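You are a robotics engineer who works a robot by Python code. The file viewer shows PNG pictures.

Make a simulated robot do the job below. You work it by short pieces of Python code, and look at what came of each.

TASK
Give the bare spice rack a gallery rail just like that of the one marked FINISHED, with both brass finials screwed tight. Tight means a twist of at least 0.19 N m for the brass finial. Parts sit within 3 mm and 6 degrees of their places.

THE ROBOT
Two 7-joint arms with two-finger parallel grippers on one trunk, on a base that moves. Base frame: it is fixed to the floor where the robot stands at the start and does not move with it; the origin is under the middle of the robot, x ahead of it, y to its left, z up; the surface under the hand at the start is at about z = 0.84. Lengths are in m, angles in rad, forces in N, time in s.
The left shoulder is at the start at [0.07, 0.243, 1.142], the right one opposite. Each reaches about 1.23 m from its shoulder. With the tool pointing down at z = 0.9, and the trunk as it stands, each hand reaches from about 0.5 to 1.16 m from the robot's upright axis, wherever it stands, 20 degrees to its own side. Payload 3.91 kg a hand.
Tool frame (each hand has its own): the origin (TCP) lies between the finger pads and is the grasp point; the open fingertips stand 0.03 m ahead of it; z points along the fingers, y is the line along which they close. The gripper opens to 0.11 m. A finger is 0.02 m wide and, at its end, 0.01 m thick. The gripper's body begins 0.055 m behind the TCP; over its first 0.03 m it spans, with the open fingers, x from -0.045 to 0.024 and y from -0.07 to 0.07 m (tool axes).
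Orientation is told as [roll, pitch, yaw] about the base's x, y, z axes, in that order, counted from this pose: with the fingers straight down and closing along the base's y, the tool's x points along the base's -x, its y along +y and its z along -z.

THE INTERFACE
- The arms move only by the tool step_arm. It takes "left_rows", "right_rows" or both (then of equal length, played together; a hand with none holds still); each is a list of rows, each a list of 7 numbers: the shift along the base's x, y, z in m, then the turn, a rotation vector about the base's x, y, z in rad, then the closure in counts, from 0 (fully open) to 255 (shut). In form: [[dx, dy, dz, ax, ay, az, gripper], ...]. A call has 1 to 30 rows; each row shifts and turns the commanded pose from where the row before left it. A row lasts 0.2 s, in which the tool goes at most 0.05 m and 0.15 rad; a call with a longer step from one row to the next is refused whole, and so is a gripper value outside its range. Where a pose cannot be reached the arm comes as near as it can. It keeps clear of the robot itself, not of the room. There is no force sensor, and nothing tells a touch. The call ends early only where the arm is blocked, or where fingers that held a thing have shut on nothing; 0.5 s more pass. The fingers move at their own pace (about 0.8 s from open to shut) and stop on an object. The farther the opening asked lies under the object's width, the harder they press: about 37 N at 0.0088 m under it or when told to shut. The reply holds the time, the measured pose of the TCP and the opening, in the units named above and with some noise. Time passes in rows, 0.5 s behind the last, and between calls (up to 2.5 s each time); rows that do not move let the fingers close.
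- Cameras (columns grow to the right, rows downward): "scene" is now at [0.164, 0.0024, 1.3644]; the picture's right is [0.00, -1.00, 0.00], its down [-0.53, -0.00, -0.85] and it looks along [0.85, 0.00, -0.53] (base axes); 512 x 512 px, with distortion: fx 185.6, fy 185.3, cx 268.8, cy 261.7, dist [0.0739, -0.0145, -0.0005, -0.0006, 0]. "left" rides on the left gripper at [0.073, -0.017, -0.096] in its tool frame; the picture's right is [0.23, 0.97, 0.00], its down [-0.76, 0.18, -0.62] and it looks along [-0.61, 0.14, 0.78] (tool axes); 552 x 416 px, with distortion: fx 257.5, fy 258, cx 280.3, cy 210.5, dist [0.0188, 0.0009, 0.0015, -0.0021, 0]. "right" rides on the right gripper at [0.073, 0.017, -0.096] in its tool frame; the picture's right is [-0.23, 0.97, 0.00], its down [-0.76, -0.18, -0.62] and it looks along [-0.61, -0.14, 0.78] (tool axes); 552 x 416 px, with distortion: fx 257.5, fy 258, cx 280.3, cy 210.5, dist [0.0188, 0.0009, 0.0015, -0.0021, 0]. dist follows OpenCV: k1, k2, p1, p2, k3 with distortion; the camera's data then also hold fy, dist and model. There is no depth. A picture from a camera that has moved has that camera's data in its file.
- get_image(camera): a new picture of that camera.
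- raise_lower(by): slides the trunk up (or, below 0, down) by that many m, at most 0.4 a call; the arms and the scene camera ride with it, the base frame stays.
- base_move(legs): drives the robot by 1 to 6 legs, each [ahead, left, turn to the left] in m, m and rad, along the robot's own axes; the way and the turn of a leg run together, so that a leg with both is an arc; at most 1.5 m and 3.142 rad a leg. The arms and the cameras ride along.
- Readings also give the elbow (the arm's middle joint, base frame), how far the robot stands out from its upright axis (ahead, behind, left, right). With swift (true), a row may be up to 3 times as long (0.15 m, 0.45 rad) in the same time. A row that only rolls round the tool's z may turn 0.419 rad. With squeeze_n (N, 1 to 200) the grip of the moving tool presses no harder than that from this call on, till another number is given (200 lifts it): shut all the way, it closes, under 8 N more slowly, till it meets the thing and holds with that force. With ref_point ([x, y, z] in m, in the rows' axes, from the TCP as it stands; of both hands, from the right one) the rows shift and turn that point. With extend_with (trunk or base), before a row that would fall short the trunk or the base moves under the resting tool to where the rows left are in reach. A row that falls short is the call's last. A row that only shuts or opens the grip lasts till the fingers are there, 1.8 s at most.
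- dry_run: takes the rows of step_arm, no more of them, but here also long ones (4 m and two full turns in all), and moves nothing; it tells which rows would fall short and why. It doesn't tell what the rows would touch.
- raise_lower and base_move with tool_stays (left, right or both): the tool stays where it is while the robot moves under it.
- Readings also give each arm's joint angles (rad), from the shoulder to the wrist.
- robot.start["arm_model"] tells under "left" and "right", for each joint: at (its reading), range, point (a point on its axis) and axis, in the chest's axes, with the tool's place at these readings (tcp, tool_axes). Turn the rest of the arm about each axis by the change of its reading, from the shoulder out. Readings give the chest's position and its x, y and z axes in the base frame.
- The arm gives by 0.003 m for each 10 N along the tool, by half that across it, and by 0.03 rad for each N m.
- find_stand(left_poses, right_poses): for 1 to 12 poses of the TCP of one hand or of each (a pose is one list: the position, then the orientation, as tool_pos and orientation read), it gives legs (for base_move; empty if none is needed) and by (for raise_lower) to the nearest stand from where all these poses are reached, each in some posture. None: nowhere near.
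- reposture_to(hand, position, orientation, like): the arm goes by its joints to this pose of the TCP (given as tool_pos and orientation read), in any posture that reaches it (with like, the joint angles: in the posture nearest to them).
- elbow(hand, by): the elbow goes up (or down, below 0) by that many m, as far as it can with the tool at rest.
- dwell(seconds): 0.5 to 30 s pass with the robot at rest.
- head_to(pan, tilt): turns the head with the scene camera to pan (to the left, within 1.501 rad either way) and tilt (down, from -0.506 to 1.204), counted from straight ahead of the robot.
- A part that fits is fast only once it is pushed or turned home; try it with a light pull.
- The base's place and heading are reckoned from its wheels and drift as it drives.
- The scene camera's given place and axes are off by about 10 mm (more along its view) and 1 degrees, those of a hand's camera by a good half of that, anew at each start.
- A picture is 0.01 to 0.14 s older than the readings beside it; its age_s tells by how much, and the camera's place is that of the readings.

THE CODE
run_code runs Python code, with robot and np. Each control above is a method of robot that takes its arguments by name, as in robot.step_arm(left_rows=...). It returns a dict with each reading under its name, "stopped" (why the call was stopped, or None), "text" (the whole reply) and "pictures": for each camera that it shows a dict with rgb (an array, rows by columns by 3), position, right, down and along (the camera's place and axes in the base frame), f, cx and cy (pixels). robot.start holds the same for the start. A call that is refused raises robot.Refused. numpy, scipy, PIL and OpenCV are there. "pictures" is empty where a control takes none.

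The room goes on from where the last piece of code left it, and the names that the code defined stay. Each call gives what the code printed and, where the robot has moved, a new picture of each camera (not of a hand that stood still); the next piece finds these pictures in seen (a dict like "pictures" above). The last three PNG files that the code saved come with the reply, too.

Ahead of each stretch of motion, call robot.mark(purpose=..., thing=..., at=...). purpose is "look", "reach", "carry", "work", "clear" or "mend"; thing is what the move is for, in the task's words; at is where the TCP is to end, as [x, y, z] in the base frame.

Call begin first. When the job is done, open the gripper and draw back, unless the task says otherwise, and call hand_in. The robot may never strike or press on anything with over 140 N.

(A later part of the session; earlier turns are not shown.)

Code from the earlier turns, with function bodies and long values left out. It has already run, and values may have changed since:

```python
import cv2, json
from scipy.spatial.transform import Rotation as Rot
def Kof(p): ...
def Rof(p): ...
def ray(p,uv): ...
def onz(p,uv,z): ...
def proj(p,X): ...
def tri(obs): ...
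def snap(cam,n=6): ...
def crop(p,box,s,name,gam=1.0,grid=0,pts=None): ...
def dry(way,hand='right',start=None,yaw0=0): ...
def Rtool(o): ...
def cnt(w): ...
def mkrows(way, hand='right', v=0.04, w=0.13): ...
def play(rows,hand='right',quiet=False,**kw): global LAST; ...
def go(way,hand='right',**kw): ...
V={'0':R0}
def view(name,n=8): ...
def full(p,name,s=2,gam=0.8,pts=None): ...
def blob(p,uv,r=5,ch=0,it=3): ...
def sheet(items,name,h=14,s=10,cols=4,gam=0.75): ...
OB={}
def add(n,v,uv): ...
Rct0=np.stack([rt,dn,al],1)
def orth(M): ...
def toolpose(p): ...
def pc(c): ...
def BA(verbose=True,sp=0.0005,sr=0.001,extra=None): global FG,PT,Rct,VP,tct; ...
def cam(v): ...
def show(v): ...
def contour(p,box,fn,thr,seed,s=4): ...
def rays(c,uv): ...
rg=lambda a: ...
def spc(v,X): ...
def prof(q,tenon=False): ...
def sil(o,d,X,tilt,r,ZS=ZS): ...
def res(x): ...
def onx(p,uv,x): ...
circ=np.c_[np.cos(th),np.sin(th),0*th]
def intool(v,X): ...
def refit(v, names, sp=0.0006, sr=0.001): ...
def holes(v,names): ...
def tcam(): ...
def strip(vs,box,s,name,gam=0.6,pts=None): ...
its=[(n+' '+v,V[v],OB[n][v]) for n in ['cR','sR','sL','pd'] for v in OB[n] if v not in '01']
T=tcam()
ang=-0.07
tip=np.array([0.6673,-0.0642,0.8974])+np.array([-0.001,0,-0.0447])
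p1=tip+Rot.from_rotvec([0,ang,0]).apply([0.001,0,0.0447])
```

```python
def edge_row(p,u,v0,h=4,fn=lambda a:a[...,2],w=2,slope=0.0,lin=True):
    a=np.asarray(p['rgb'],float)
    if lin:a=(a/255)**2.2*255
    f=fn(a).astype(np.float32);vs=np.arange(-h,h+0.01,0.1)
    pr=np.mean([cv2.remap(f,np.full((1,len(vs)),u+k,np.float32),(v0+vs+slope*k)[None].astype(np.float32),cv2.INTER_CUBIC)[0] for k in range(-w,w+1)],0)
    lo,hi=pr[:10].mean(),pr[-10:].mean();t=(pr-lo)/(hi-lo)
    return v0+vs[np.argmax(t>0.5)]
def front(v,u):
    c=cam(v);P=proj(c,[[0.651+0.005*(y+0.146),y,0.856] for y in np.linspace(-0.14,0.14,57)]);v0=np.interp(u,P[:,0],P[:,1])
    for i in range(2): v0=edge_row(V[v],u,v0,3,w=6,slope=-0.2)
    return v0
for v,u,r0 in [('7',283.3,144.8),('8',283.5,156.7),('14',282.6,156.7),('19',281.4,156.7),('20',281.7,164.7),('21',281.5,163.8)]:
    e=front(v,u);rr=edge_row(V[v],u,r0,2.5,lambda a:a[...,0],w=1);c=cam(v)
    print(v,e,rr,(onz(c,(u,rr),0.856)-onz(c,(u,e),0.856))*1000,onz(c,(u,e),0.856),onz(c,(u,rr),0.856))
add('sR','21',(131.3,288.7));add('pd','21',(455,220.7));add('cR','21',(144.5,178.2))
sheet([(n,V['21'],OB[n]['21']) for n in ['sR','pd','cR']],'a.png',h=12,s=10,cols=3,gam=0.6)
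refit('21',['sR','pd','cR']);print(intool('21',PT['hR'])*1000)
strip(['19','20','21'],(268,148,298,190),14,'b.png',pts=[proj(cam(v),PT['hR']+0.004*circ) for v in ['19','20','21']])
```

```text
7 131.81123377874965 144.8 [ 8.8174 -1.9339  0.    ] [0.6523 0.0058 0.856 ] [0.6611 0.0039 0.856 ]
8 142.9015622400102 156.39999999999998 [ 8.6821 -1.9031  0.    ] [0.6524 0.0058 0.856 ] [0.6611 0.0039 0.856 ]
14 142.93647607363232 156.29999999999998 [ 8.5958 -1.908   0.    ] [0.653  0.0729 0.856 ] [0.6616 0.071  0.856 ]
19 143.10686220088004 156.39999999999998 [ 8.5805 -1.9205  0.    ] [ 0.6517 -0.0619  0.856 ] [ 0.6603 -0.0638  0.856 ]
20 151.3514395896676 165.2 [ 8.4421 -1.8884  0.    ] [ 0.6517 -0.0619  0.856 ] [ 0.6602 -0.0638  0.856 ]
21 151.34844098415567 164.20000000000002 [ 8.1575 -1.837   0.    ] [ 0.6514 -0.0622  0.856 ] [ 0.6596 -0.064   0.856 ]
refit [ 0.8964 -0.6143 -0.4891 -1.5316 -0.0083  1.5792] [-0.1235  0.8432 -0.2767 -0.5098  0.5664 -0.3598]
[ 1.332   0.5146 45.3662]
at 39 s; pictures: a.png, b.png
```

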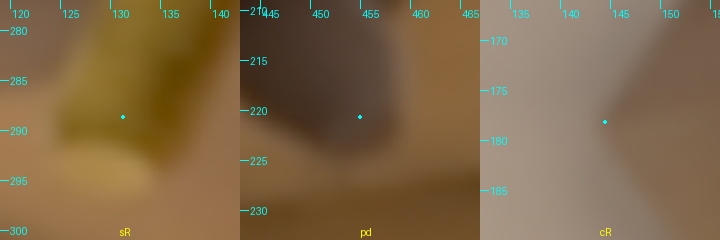

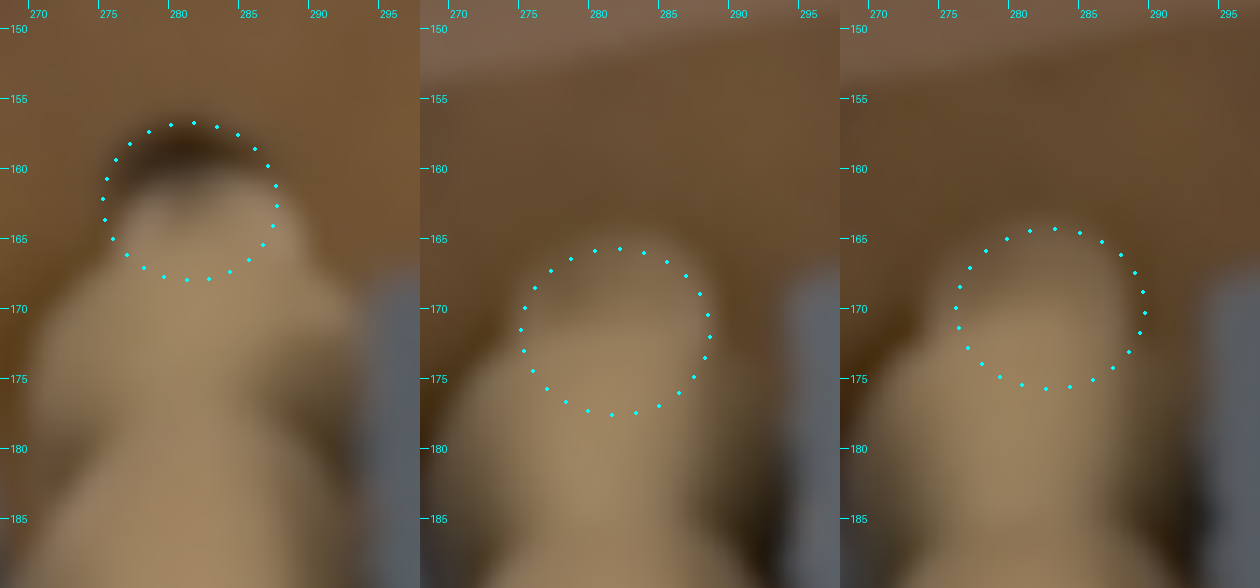

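```python
add('sR','21',(130.2,291));add('pd','21',(454.5,221.2));add('cR','21',(144.0,178.0));VP.pop('21')
refit('21',['sR','pd','cR']);print(intool('21',PT['hR'])*1000,proj(cam('21'),PT['hR']))
r=go([dict(p=(0.6644,-0.0642,0.9005),n=1),dict(p=(0.6652,-0.0642,0.9015),n=1)])
p=view('22');show('22')
def track(n,v0,v1,h=9,sr=5):
    # follow a feature from one view to a near one
    a=V[v0]['rgb'].astype(np.float32);b=V[v1]['rgb'].astype(np.float32);u0=OB[n][v0]
    g=u0+proj(cam(v1),PT[n])[0]-proj(cam(v0),PT[n])[0];s=5
    def patch(im,c,h):
        return cv2.warpAffine(im,np.array([[s,0,-(c[0]-h)*s],[0,s,-(c[1]-h)*s]],float),(2*h*s+1,2*h*s+1),flags=cv2.INTER_CUBIC,borderMode=cv2.BORDER_REPLICATE)
    m=cv2.matchTemplate(patch(b,g,h+sr),patch(a,u0,h),cv2.TM_CCOEFF_NORMED);_,mx,_,l=cv2.minMaxLoc(m)
    add(n,v1,g+np.array(l)/s-sr);return mx
print([track(n,'21','22') for n in ['sR','pd','cR']])
refit('22',['sR','pd','cR']);print(intool('22',PT['hR'])*1000,proj(cam('22'),PT['hR']),front('22',281.5))
strip(['21','22'],(268,148,298,190),16,'b.png',pts=[proj(cam(v),PT['hR']+0.004*circ) for v in ['21','22']])
strip(['21','22'],(250,140,320,280),7,'a.png')
```

```text
refit [ 0.9071 -0.3106 -0.975  -0.5693 -0.7002  1.0732] [-0.1155 -0.1489 -0.0083 -0.1951  0.1605  0.51  ]
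[ 1.3385  0.1693 44.8797] [[282.471  170.6782]]
stopped None | cmd [ 0.6652 -0.0642  0.9015] [ 0.004 -0.07   0.   ] 
  meas [0.6638, -0.0652, 0.9022] [0.003, -0.07, -0.002] err mm [-1.4 -1.   0.7] w 0.015 
  q [1.506, 0.675, -1.58, 2.063, -1.714, 1.532, -1.749] chest [0.0094, 0.0033, 1.1392]
true tcp [ 0.6639 -0.0651  0.9012] [ 0.0018 -0.069  -0.0021] err mm [-1.2885 -0.8877 -0.2702]
[0.9420222640037537, 0.9636907577514648, 0.9936417937278748]
refit [ 0.4693 -0.2434  0.2575  0.0105 -0.9871  1.0326] [-0.4695  0.1939 -0.0565 -0.2636  0.7331  0.1815]
[ 2.7768  0.5284 46.1182] [[282.5381 167.4302]] 147.50618640623836
at 40 s; pictures: scene, b.png, a.png
```

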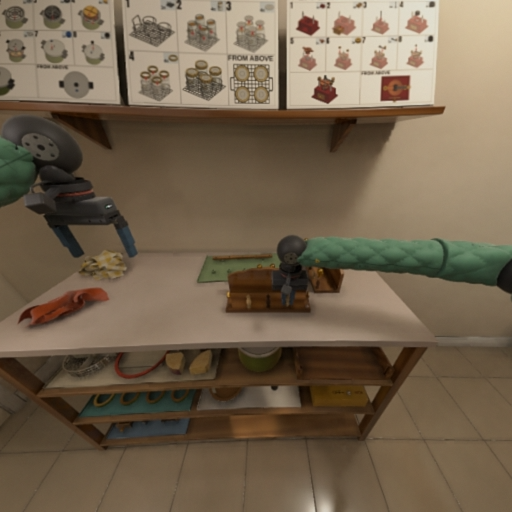

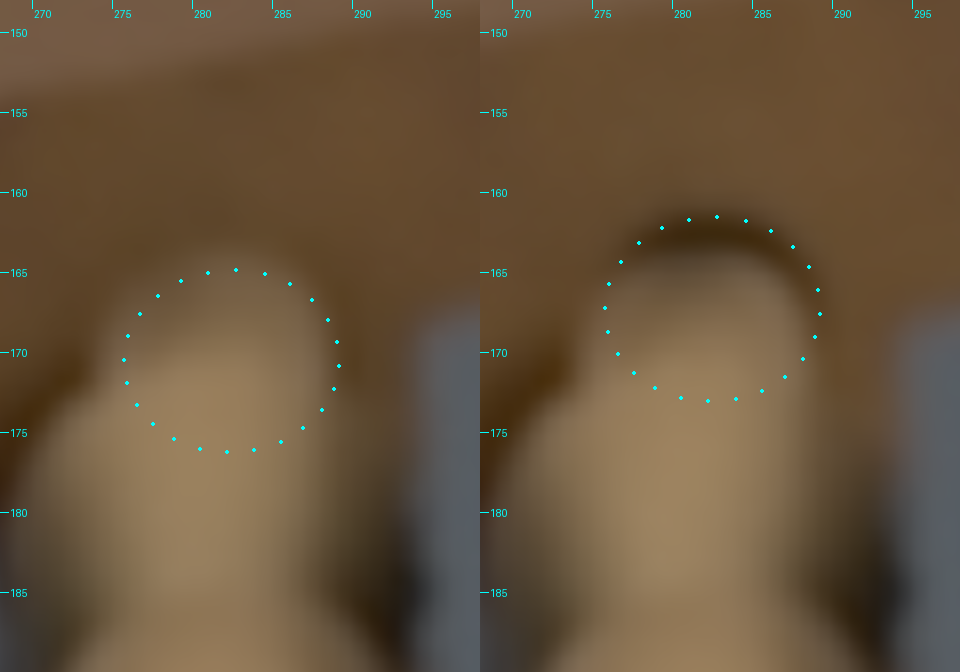

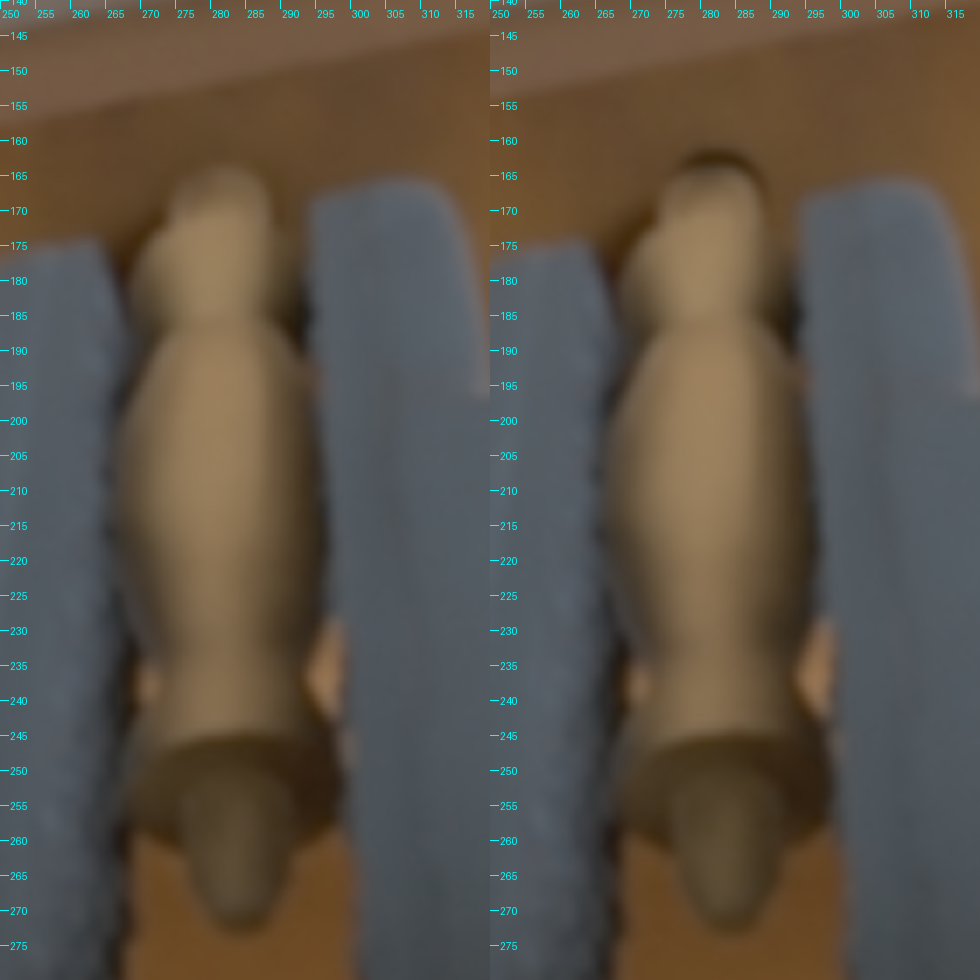

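```python
r=go([dict(p=(0.6650,-0.0637,0.9008),n=1),dict(p=(0.6650,-0.0637,0.895),n=3)])
p=view('23');show('23')
print([track(n,'22','23') for n in ['sR','pd','cR']])
refit('23',['sR','pd','cR']);print(intool('23',PT['hR'])*1000,proj(cam('23'),PT['hR']),front('23',281.5))
strip(['22','23'],(250,140,320,280),8,'a.png')
```

```text
stopped None | cmd [ 0.665  -0.0637  0.895 ] [ 0.004 -0.07   0.   ] 
  meas [0.6638, -0.0645, 0.8955] [0.003, -0.07, -0.002] err mm [-1.2 -0.8  0.5] w 0.015 
  q [1.499, 0.674, -1.585, 2.061, -1.724, 1.527, -1.749] chest [0.0094, 0.0033, 1.1392]
true tcp [ 0.6651 -0.0658  0.8953] [ 0.0005 -0.0704 -0.0022] err mm [ 0.1383 -2.1299  0.2678]
[0.7237222790718079, 0.8716545701026917, 0.9945312738418579]
refit [-0.6063  1.0219  0.1676  0.0612 -0.5925  0.5529] [-0.2561  0.0636  0.0438 -0.1549  0.3819  0.0967]
[ 2.5464  0.0674 40.067 ] [[281.8439 173.093 ]] 153.46566702603823
at 42 s; pictures: scene, right, a.png
```

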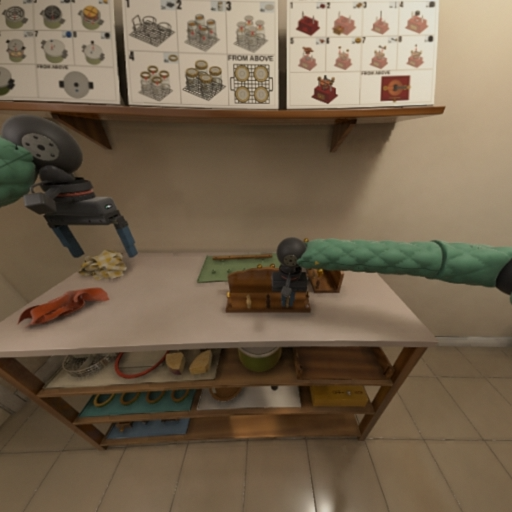

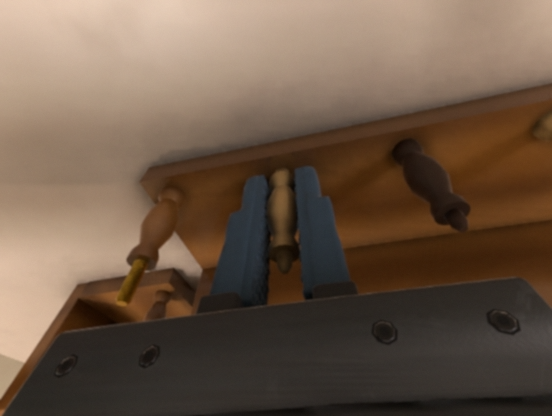

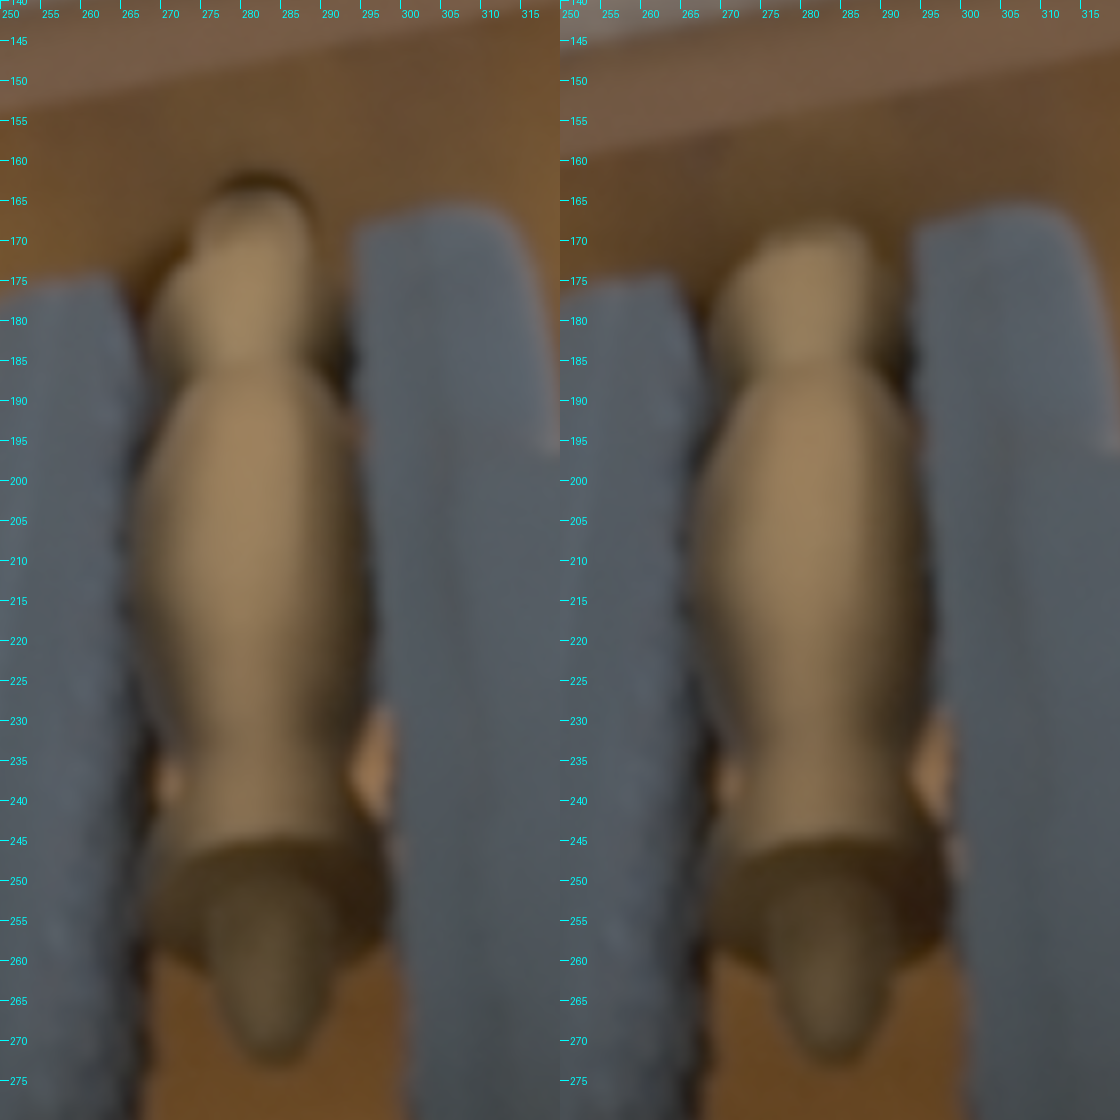

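```python
robot.mark(purpose='work',thing='light spindle',at=[0.664,-0.0646,0.889])
r=go([dict(p=(0.6649,-0.0637,0.8852),n=4)])
p=view('24');show('24')
print([track(n,'23','24') for n in ['sR','pd','cR']])
refit('24',['sR','pd','cR']);print(intool('24',PT['hR'])*1000,proj(cam('24'),PT['hR']),front('24',281.5))
strip(['15','24'],(250,140,320,280),8,'a.png')
```

```text
stopped None | cmd [ 0.6649 -0.0637  0.8852] [ 0.004 -0.07   0.   ] 
  meas [0.6634, -0.0652, 0.8868] [0.003, -0.072, -0.002] err mm [-1.5 -1.5  1.6] w 0.015 
  q [1.489, 0.674, -1.59, 2.059, -1.738, 1.52, -1.747] chest [0.009, 0.0033, 1.1393]
true tcp [ 0.6642 -0.0639  0.8873] [ 0.0028 -0.0715 -0.0003] err mm [-0.7307 -0.1583  2.1129]
[0.7687811851501465, 0.8914471864700317, 0.9946534633636475]
refit [-0.0313 -0.7988  0.5138  0.4404 -0.6957  0.1403] [-0.2574 -0.1977  0.0466  0.0059  0.2194  0.3161]
[ 1.6505 -0.1655 32.5032] [[281.7577 181.4799]] 161.5419870719621
at 43 s; pictures: scene, right, a.png
```

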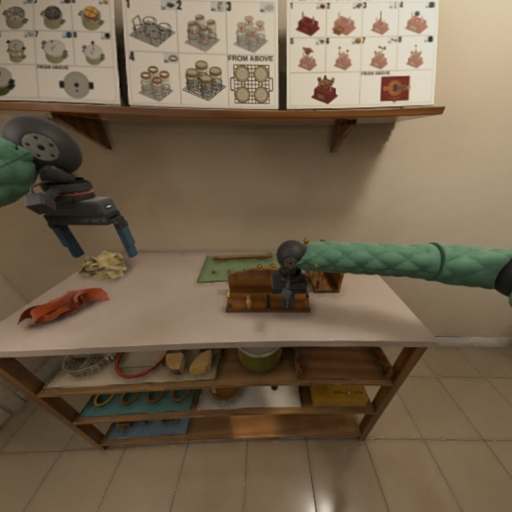

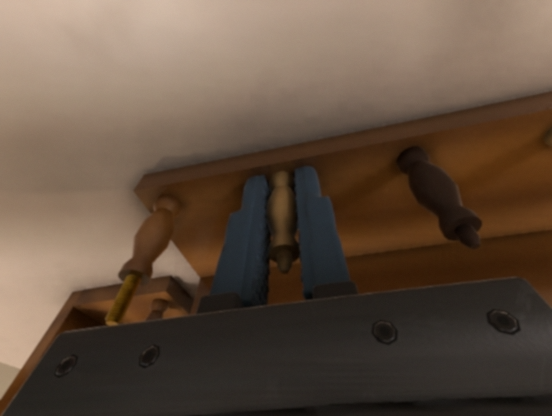

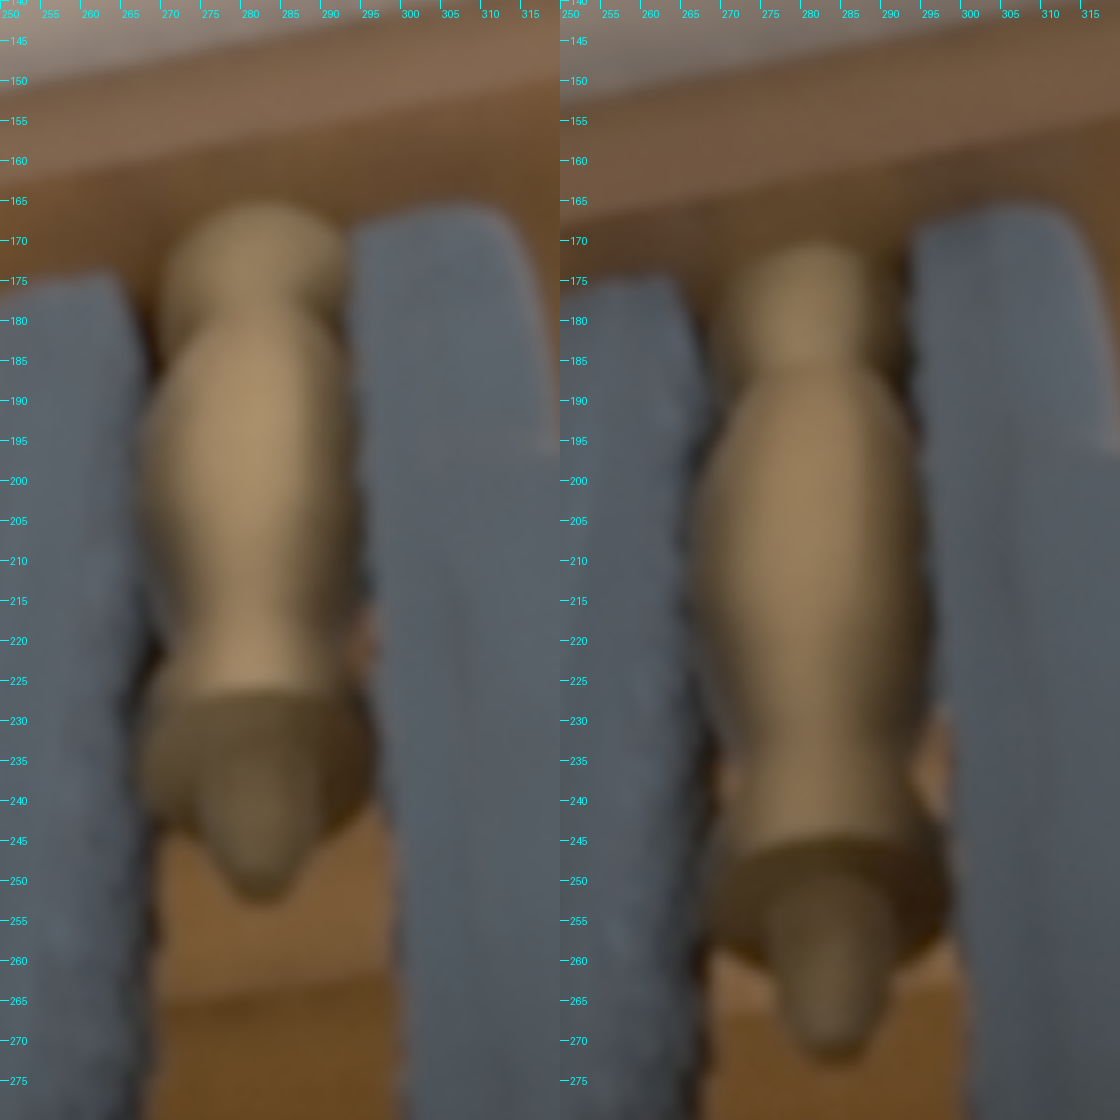

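```python
print('table back edge',onz(cam('1'),(480,262),0.84),onz(cam('3'),(480,260),0.84),onz(cam('2'),(500,264),0.84))
print('tray floor corner',tri([(cam('2'),(460,92.5)),(cam('3'),(336,11)),(cam('1'),(529,133.5))]))
crop(V['17'],(400,220,552,300),8,'a.png',0.6,10)
crop(V['12'],(360,235,460,300),9,'b.png',0.6,10)
crop(V['17'],(50,170,210,270),7,'c.png',0.6,10)
```

```text
table back edge [1.0916 0.3074 0.84  ] [1.1004 0.4479 0.84  ] [1.1093 0.4142 0.84  ]
tray floor corner (array([0.8238, 0.3009, 0.8471]), [0.0005503581804190781, 0.000840820254998857, 0.0008373280839798817])
at 43 s; pictures: a.png, b.png, c.png
```

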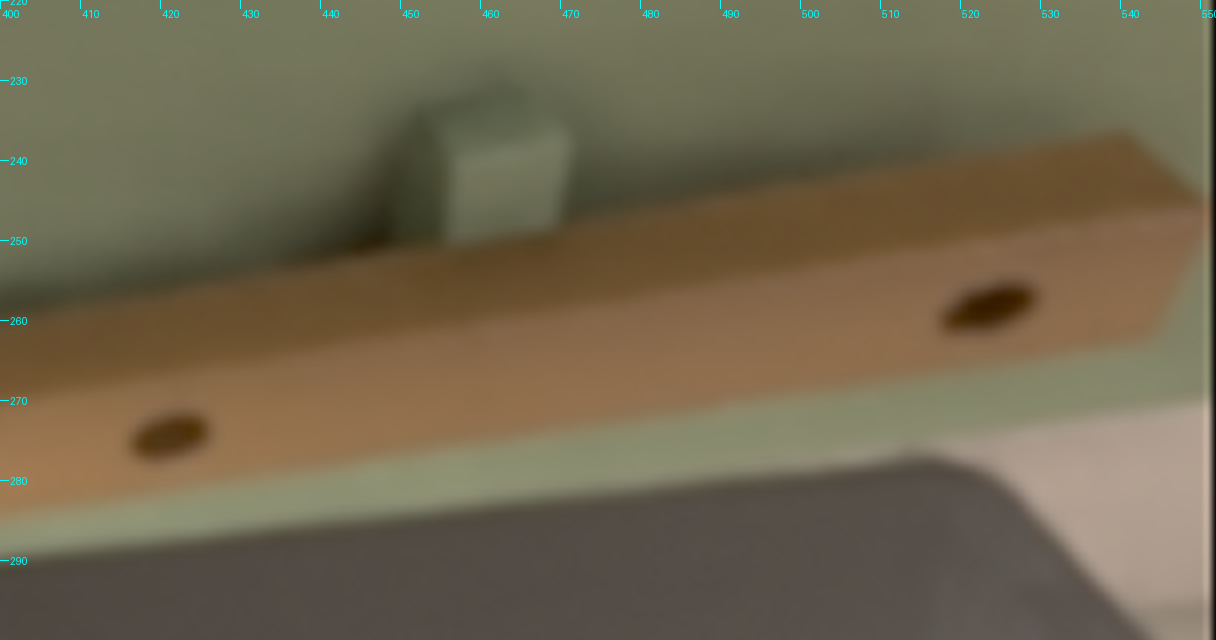

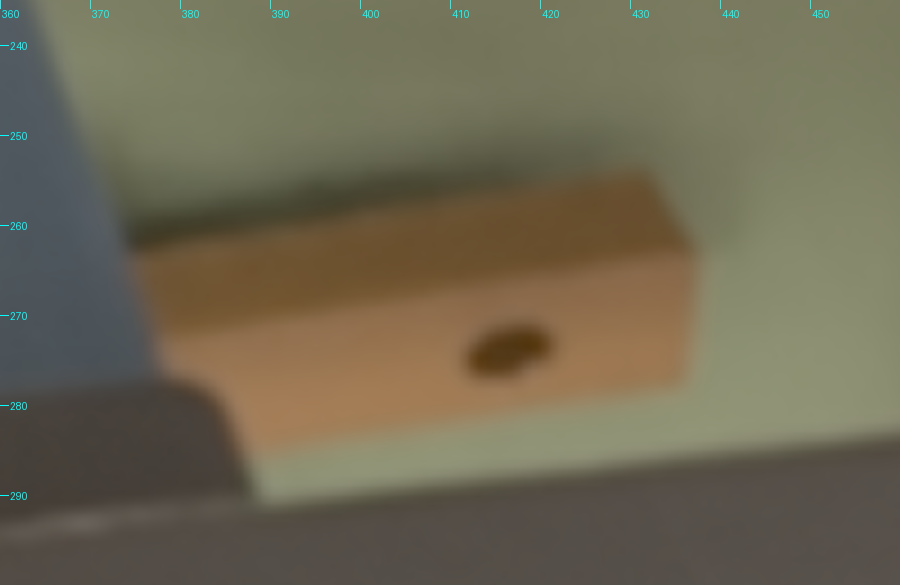

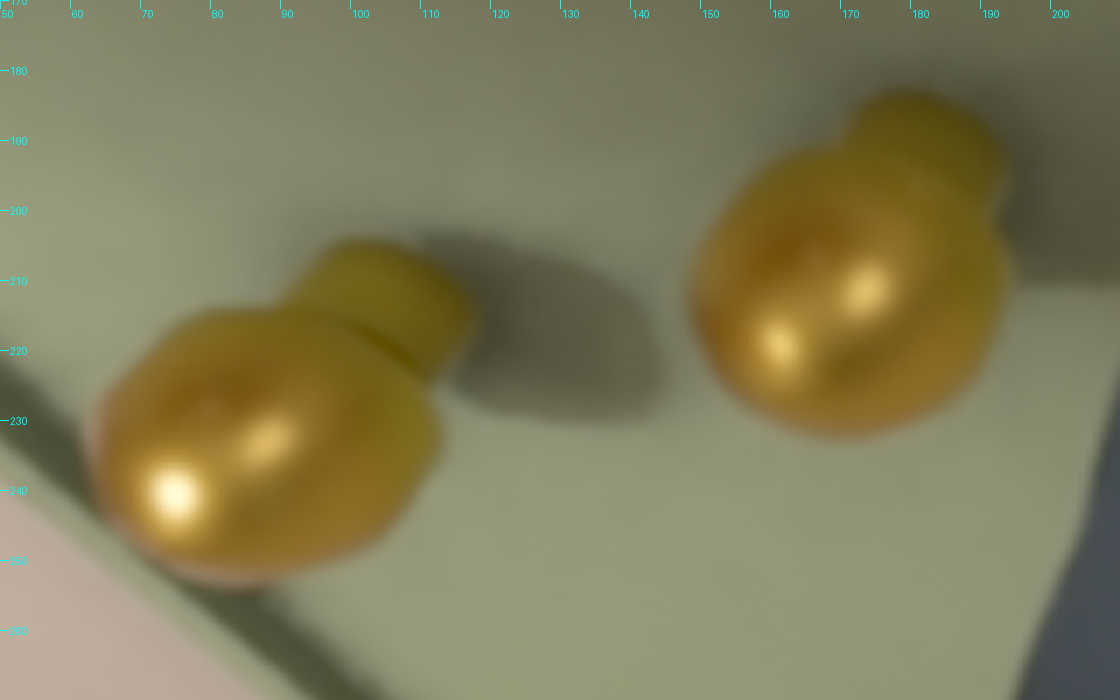

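```python
add('r4','17',blob(V['17'],(421.2,274.7),6));add('r5','17',(523.5,258.3));add('r5','12',(416.5,274.1));add('r2','17',blob(V['17'],proj(cam('17'),PT['r2'])[0],4))
OB['r2'].pop('17')
refit('17',['r4','r5']);c=cam('17')
A=onz(c,(550.3,245.3),0.8668);B=onz(c,(544,262.2),0.8668);print('top corners',A,B,np.linalg.norm(A-B))
print('bottom corner',onx(c,(541,236.2),A[0]))
for z in (0.856,0.857):
    Sx=onz(c,(471.5,236),z);print('rest top',Sx,onx(c,(465,231.3),Sx[0]))
print('hole r4',np.linalg.norm(onz(c,(416.2,275.8),0.8668)-onz(c,(426.2,273.8),0.8668)),'r5',np.linalg.norm(onz(c,(517.8,259.4),0.8668)-onz(c,(529.5,257.5),0.8668)))
YR=-np.pi/2+0.0771
way=[dict(p=(0.6649,-0.0637,0.965),o=(0.002,0,0)),dict(p=(0.72,-0.03,1.03),o=(0.002,0,-0.3)),dict(p=(0.93,0.09,1.02),o=(0.002,0,-1.2)),dict(p=(1.007,0.128,0.95),o=(0,0,YR)),dict(p=(1.007,0.128,0.882))]
print(robot.dry_run(right_rows=mkrows(way,v=0.2,w=0.5))['text'])
```

```text
refit [-1.1043  0.1724 -0.1686  0.1752  0.1714  0.4771] [-0.2798 -0.0536  0.246  -0.0699]
top corners [0.9846 0.2747 0.8668] [1.0026 0.2772 0.8668] 0.018215535685682384
bottom corner [0.9846 0.2752 0.8583]
rest top [0.9774 0.231  0.856 ] [0.9774 0.2294 0.8508]
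rest top [0.9762 0.2302 0.857 ] [0.9762 0.2286 0.8518]
hole r4 0.007134345868665498 r5 0.007076364600889688
every row is in reach
at 43 s; pictures: scene
```

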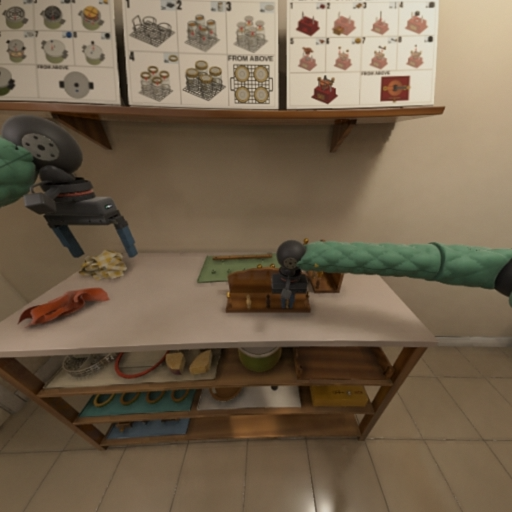

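```python
robot.mark(purpose='clear',thing='light spindle',at=[0.665,-0.064,0.965])
r=go([dict(p=(0.6649,-0.0637,0.887),n=1),dict(g=cnt(0.036),n=1),dict(p=(0.666,-0.0637,0.965),o=(0.002,0,0),n=3)])
p=view('25');show('25');full(p,'a.png')
robot.mark(purpose='reach',thing='gallery rail',at=[1.0056,0.1277,0.884])
r=go([dict(p=(0.69,-0.05,1.0),o=(0.002,0,-0.1),n=1),dict(p=(0.72,-0.033,1.025),o=(0.002,0,-0.23),n=1),dict(p=(0.80,0.012,1.03),o=(0.002,0,-0.51),n=2),dict(p=(0.92,0.08,1.0),o=(0.002,0,-1.05),n=4),dict(p=(0.99,0.119,0.955),o=(0.002,0,-1.40),n=3),dict(p=(1.007,0.128,0.925),o=(0.002,0,YR),n=2)])
p=view('26');show('26');full(p,'b.png',pts=proj(cam('26'),[PT['r%d'%i] for i in range(1,6)]))
```

```text
stopped None | cmd [ 0.666  -0.0637  0.965 ] [0.002 0.    0.   ] 
  meas [0.6647, -0.0647, 0.9658] [0.001, 0.0, -0.001] err mm [-1.3 -1.   0.8] w 0.036 
  q [1.573, 0.667, -1.531, 2.035, -1.559, 1.602, -1.773] chest [0.0103, 0.0033, 1.1383]
true tcp [ 0.6648 -0.0632  0.9654] [ 0.0014  0.0002 -0.0005] err mm [-1.2235  0.495   0.3653]
stopped None | cmd [1.007 0.128 0.925] [ 0.002   0.     -1.4937] 
  meas [1.0066, 0.1278, 0.9242] [-0.008, -0.003, -1.492] err mm [-0.4 -0.2 -0.8] w 0.036 
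  q [1.555, -0.019, -1.571, 0.745, -1.583, 1.555, -0.885] chest [0.0119, 0.0053, 1.14]
true tcp [1.0065 0.1282 0.9234] [-0.0068 -0.0026 -1.491 ] err mm [-0.4571  0.1733 -1.5947]
at 47 s; pictures: scene, right, a.png, b.png
```

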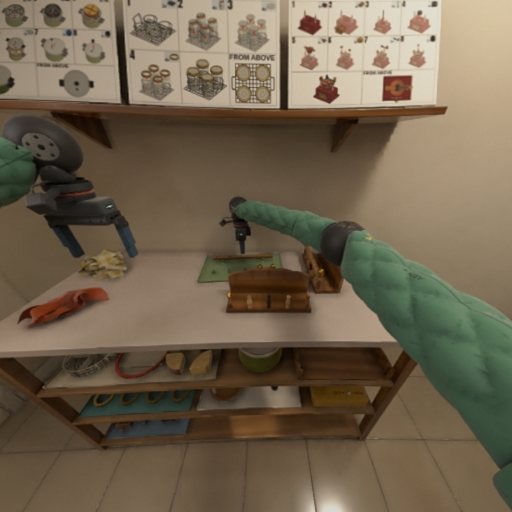

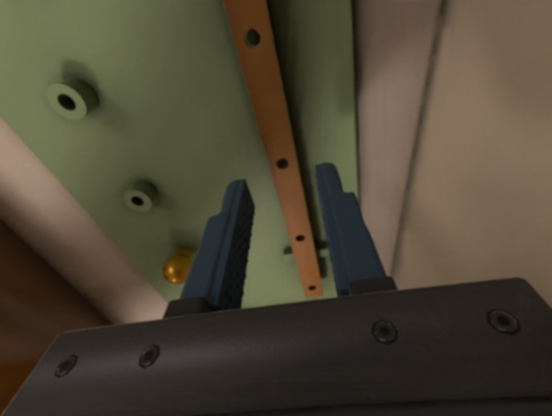

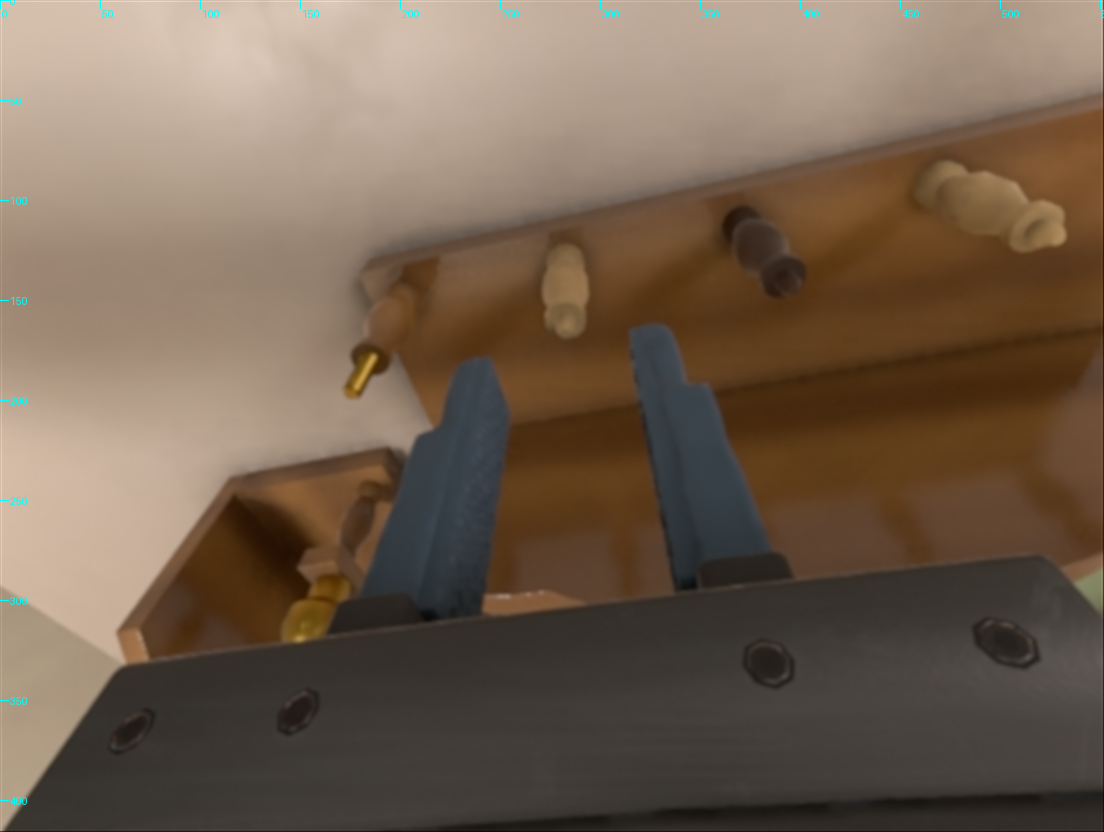

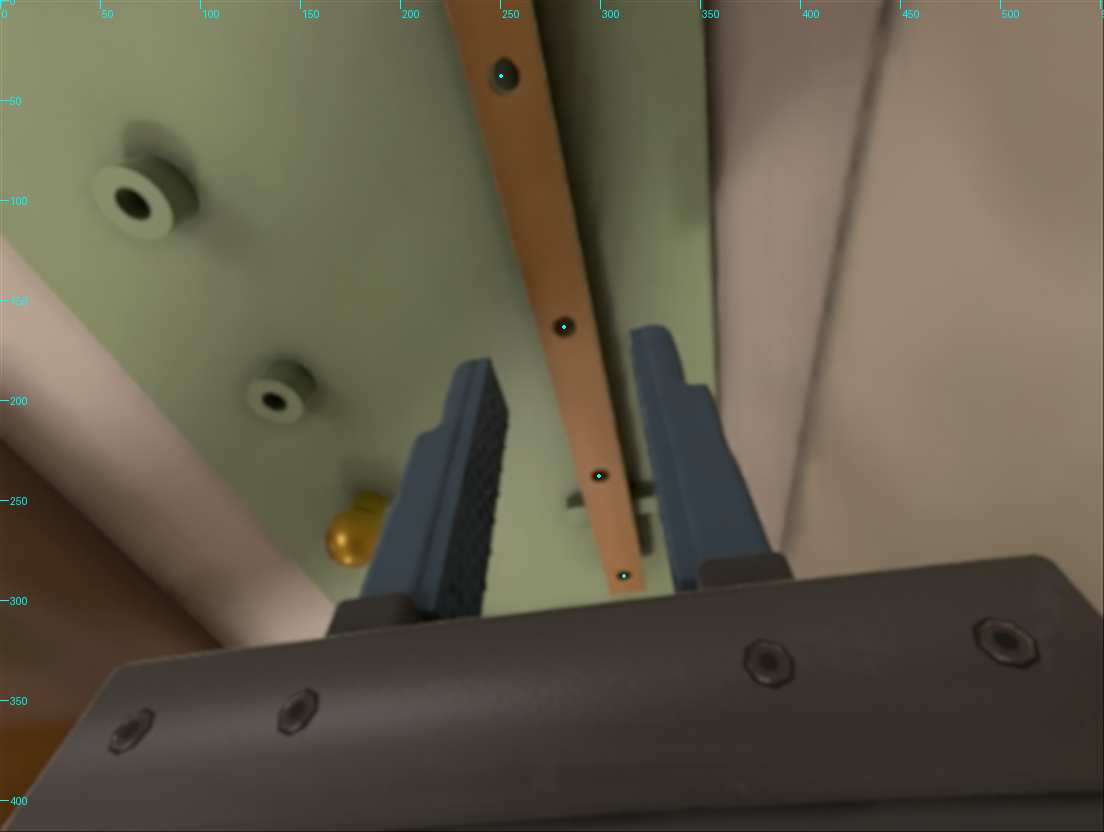

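```python
def ell(p,uv,r,ch=0,n=32):
    # centre of a hole from its rim
    a=((np.asarray(p['rgb'],float)[...,ch]/255)**1.5).astype(np.float32);c=np.array(uv,float)
    for it in range(2):
        P=[]
        for t in np.linspace(0,2*np.pi,n,endpoint=False):
            rs=np.arange(0.3*r,r,0.1);xs=(c[0]+rs*np.cos(t))[None].astype(np.float32);ys=(c[1]+rs*np.sin(t))[None].astype(np.float32)
            pr=cv2.remap(a,xs,ys,cv2.INTER_CUBIC)[0];g=np.convolve(np.gradient(pr),np.hanning(15),'same');k=np.argmax(g);P.append([xs[0,k],ys[0,k]])
        e=cv2.fitEllipse(np.array(P,np.float32));c=np.array(e[0])
    return c,e[1]
for n,uv,rr in [('r4',(252.2,37.7),12),('r3',(282.2,163.5),8),('r2',(299.7,238),6.5),('r1',(311.7,288),5.5)]:
    c,ax=ell(V['26'],uv,rr);print(n,c,ax);add(n,'26',c)
BA(0,sp=0.0006)
print(tct,Rot.from_matrix(Rct@Rct0.T).as_rotvec())
for i in range(1,6): print(PT['r%d'%i],intool('26',PT['r%d'%i])*1000)
r=go([dict(p=(1.0063,0.1278,0.8848),o=(0.006,0.001,YR-0.002),g=cnt(0.03),n=3)])
p=view('27');show('27');full(p,'b.png',pts=proj(cam('27'),[PT['r%d'%i] for i in range(1,6)]))
for i in range(1,6): print(intool('27',PT['r%d'%i])*1000)
```

```text
r4 [251.9582  38.2219] (15.312040328979492, 18.985923767089844)
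r3 [282.0304 163.3373] (10.587303161621094, 12.003571510314941)
r2 [299.7231 237.8571] (6.304032802581787, 8.993851661682129)
r1 [311.6196 287.5637] (4.963323593139648, 7.141488552093506)
[ 0.0759  0.0166 -0.0895] [ 0.0057  0.0046 -0.0072]
[ 1.0157 -0.007   0.8662] [-135.4939   -1.4296   58.0674]
[1.0106 0.0606 0.8665] [-67.7617  -1.0928  57.5439]
[1.0058 0.1277 0.8663] [-0.4287 -0.4988 57.5406]
[1.0009 0.1951 0.8665] [67.0774 -0.0122 57.2156]
[0.9959 0.2624 0.8665] [134.6248   0.441   56.9827]
stopped None | cmd [1.0063 0.1278 0.8848] [ 0.006   0.001  -1.4957] 
  meas [1.0058, 0.1283, 0.8846] [0.005, -0.005, -1.494] err mm [-0.5  0.5 -0.2] w 0.0322 
  q [1.518, -0.017, -1.588, 0.749, -1.602, 1.511, -0.881] chest [0.0117, 0.0049, 1.1401]
true tcp [1.0057 0.1275 0.8853] [ 0.0015 -0.0053 -1.491 ] err mm [-0.6421 -0.3222  0.46  ]
[-134.7219   -0.7596   19.7966]
[-66.9912  -0.44    19.0965]
[ 0.3417  0.1326 18.9199]
[67.8469  0.6005 18.4201]
[135.3936   1.0342  18.012 ]
at 48 s; pictures: scene, right, b.png
```

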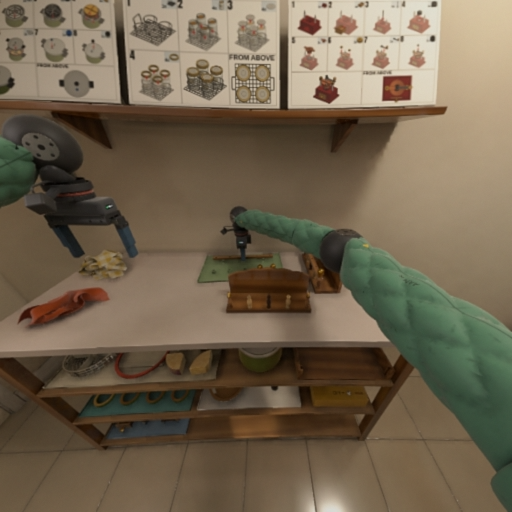

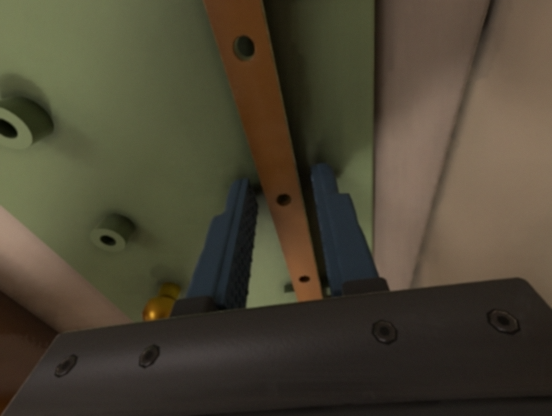

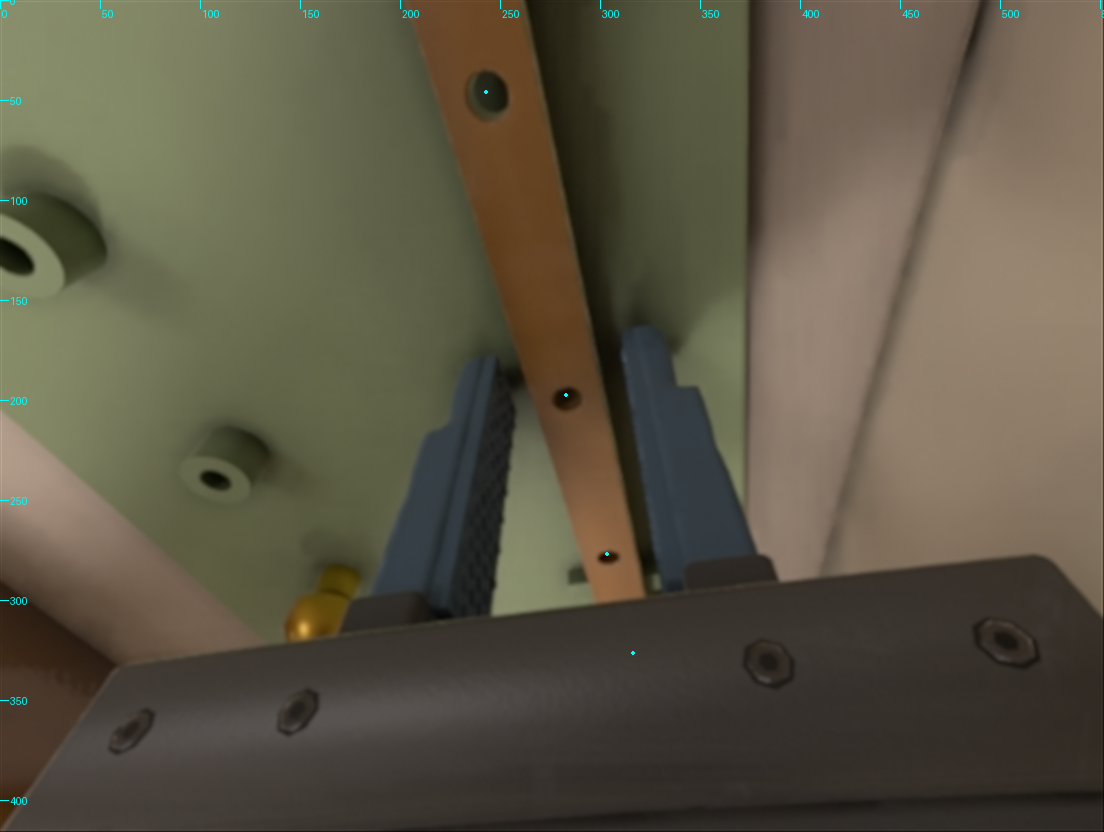

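```python
r=go([dict(g=255,n=1)],squeeze_n=40)
p=view('28');show('28')
assert 0.014<r['right_width']<0.021
robot.mark(purpose='carry',thing='gallery rail',at=[0.6652,0.003,0.932])
r=go([dict(p=(1.0063,0.1278,0.90),n=2),dict(p=(0.995,0.124,0.935),n=1),dict(p=(0.965,0.113,0.968),n=1),dict(p=(0.90,0.09,1.005),n=2),dict(p=(0.82,0.06,1.027),o=(0.004,0,-1.53),n=2),dict(p=(0.71,0.02,1.025),o=(0.002,-0.002,-1.565),n=3),dict(p=(0.675,0.007,1.003),o=(0.002,-0.003,-1.576),n=2),dict(p=(0.6667,0.0035,0.975),n=2)])
p=view('29');show('29');full(p,'a.png',pts=proj(cam('29'),[PT[n] for n in ['hR','hM','hL','sR','sL','cR']]))
L=snap('left');crop(L,(0,20,140,160),7,'b.png',0.7,10)
```

```text
stopped None | cmd [1.0063 0.1278 0.8848] [ 0.006   0.001  -1.4957] 
  meas [1.0055, 0.1282, 0.8848] [0.004, 0.003, -1.492] err mm [-0.8  0.4  0. ] w 0.0176 
  q [1.518, -0.016, -1.585, 0.752, -1.6, 1.508, -0.881] chest [0.0115, 0.0049, 1.14]
true tcp [1.0057 0.1278 0.8858] [ 0.0049  0.0027 -1.4922] err mm [-0.57   -0.0208  1.0205]
stopped None | cmd [0.6667 0.0035 0.975 ] [ 0.002 -0.003 -1.576] 
  meas [0.666, 0.0019, 0.976] [0.0, -0.004, -1.576] err mm [-0.7 -1.6  1. ] w 0.0176 
  q [1.595, 0.541, -1.539, 1.979, -1.545, 1.602, -0.126] chest [0.01, 0.0035, 1.1396]
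true tcp [0.6643 0.0017 0.9745] [-0.     -0.0038 -1.5747] err mm [-2.3885 -1.7978 -0.5208]
at 53 s; pictures: scene, right, a.png, b.png
```

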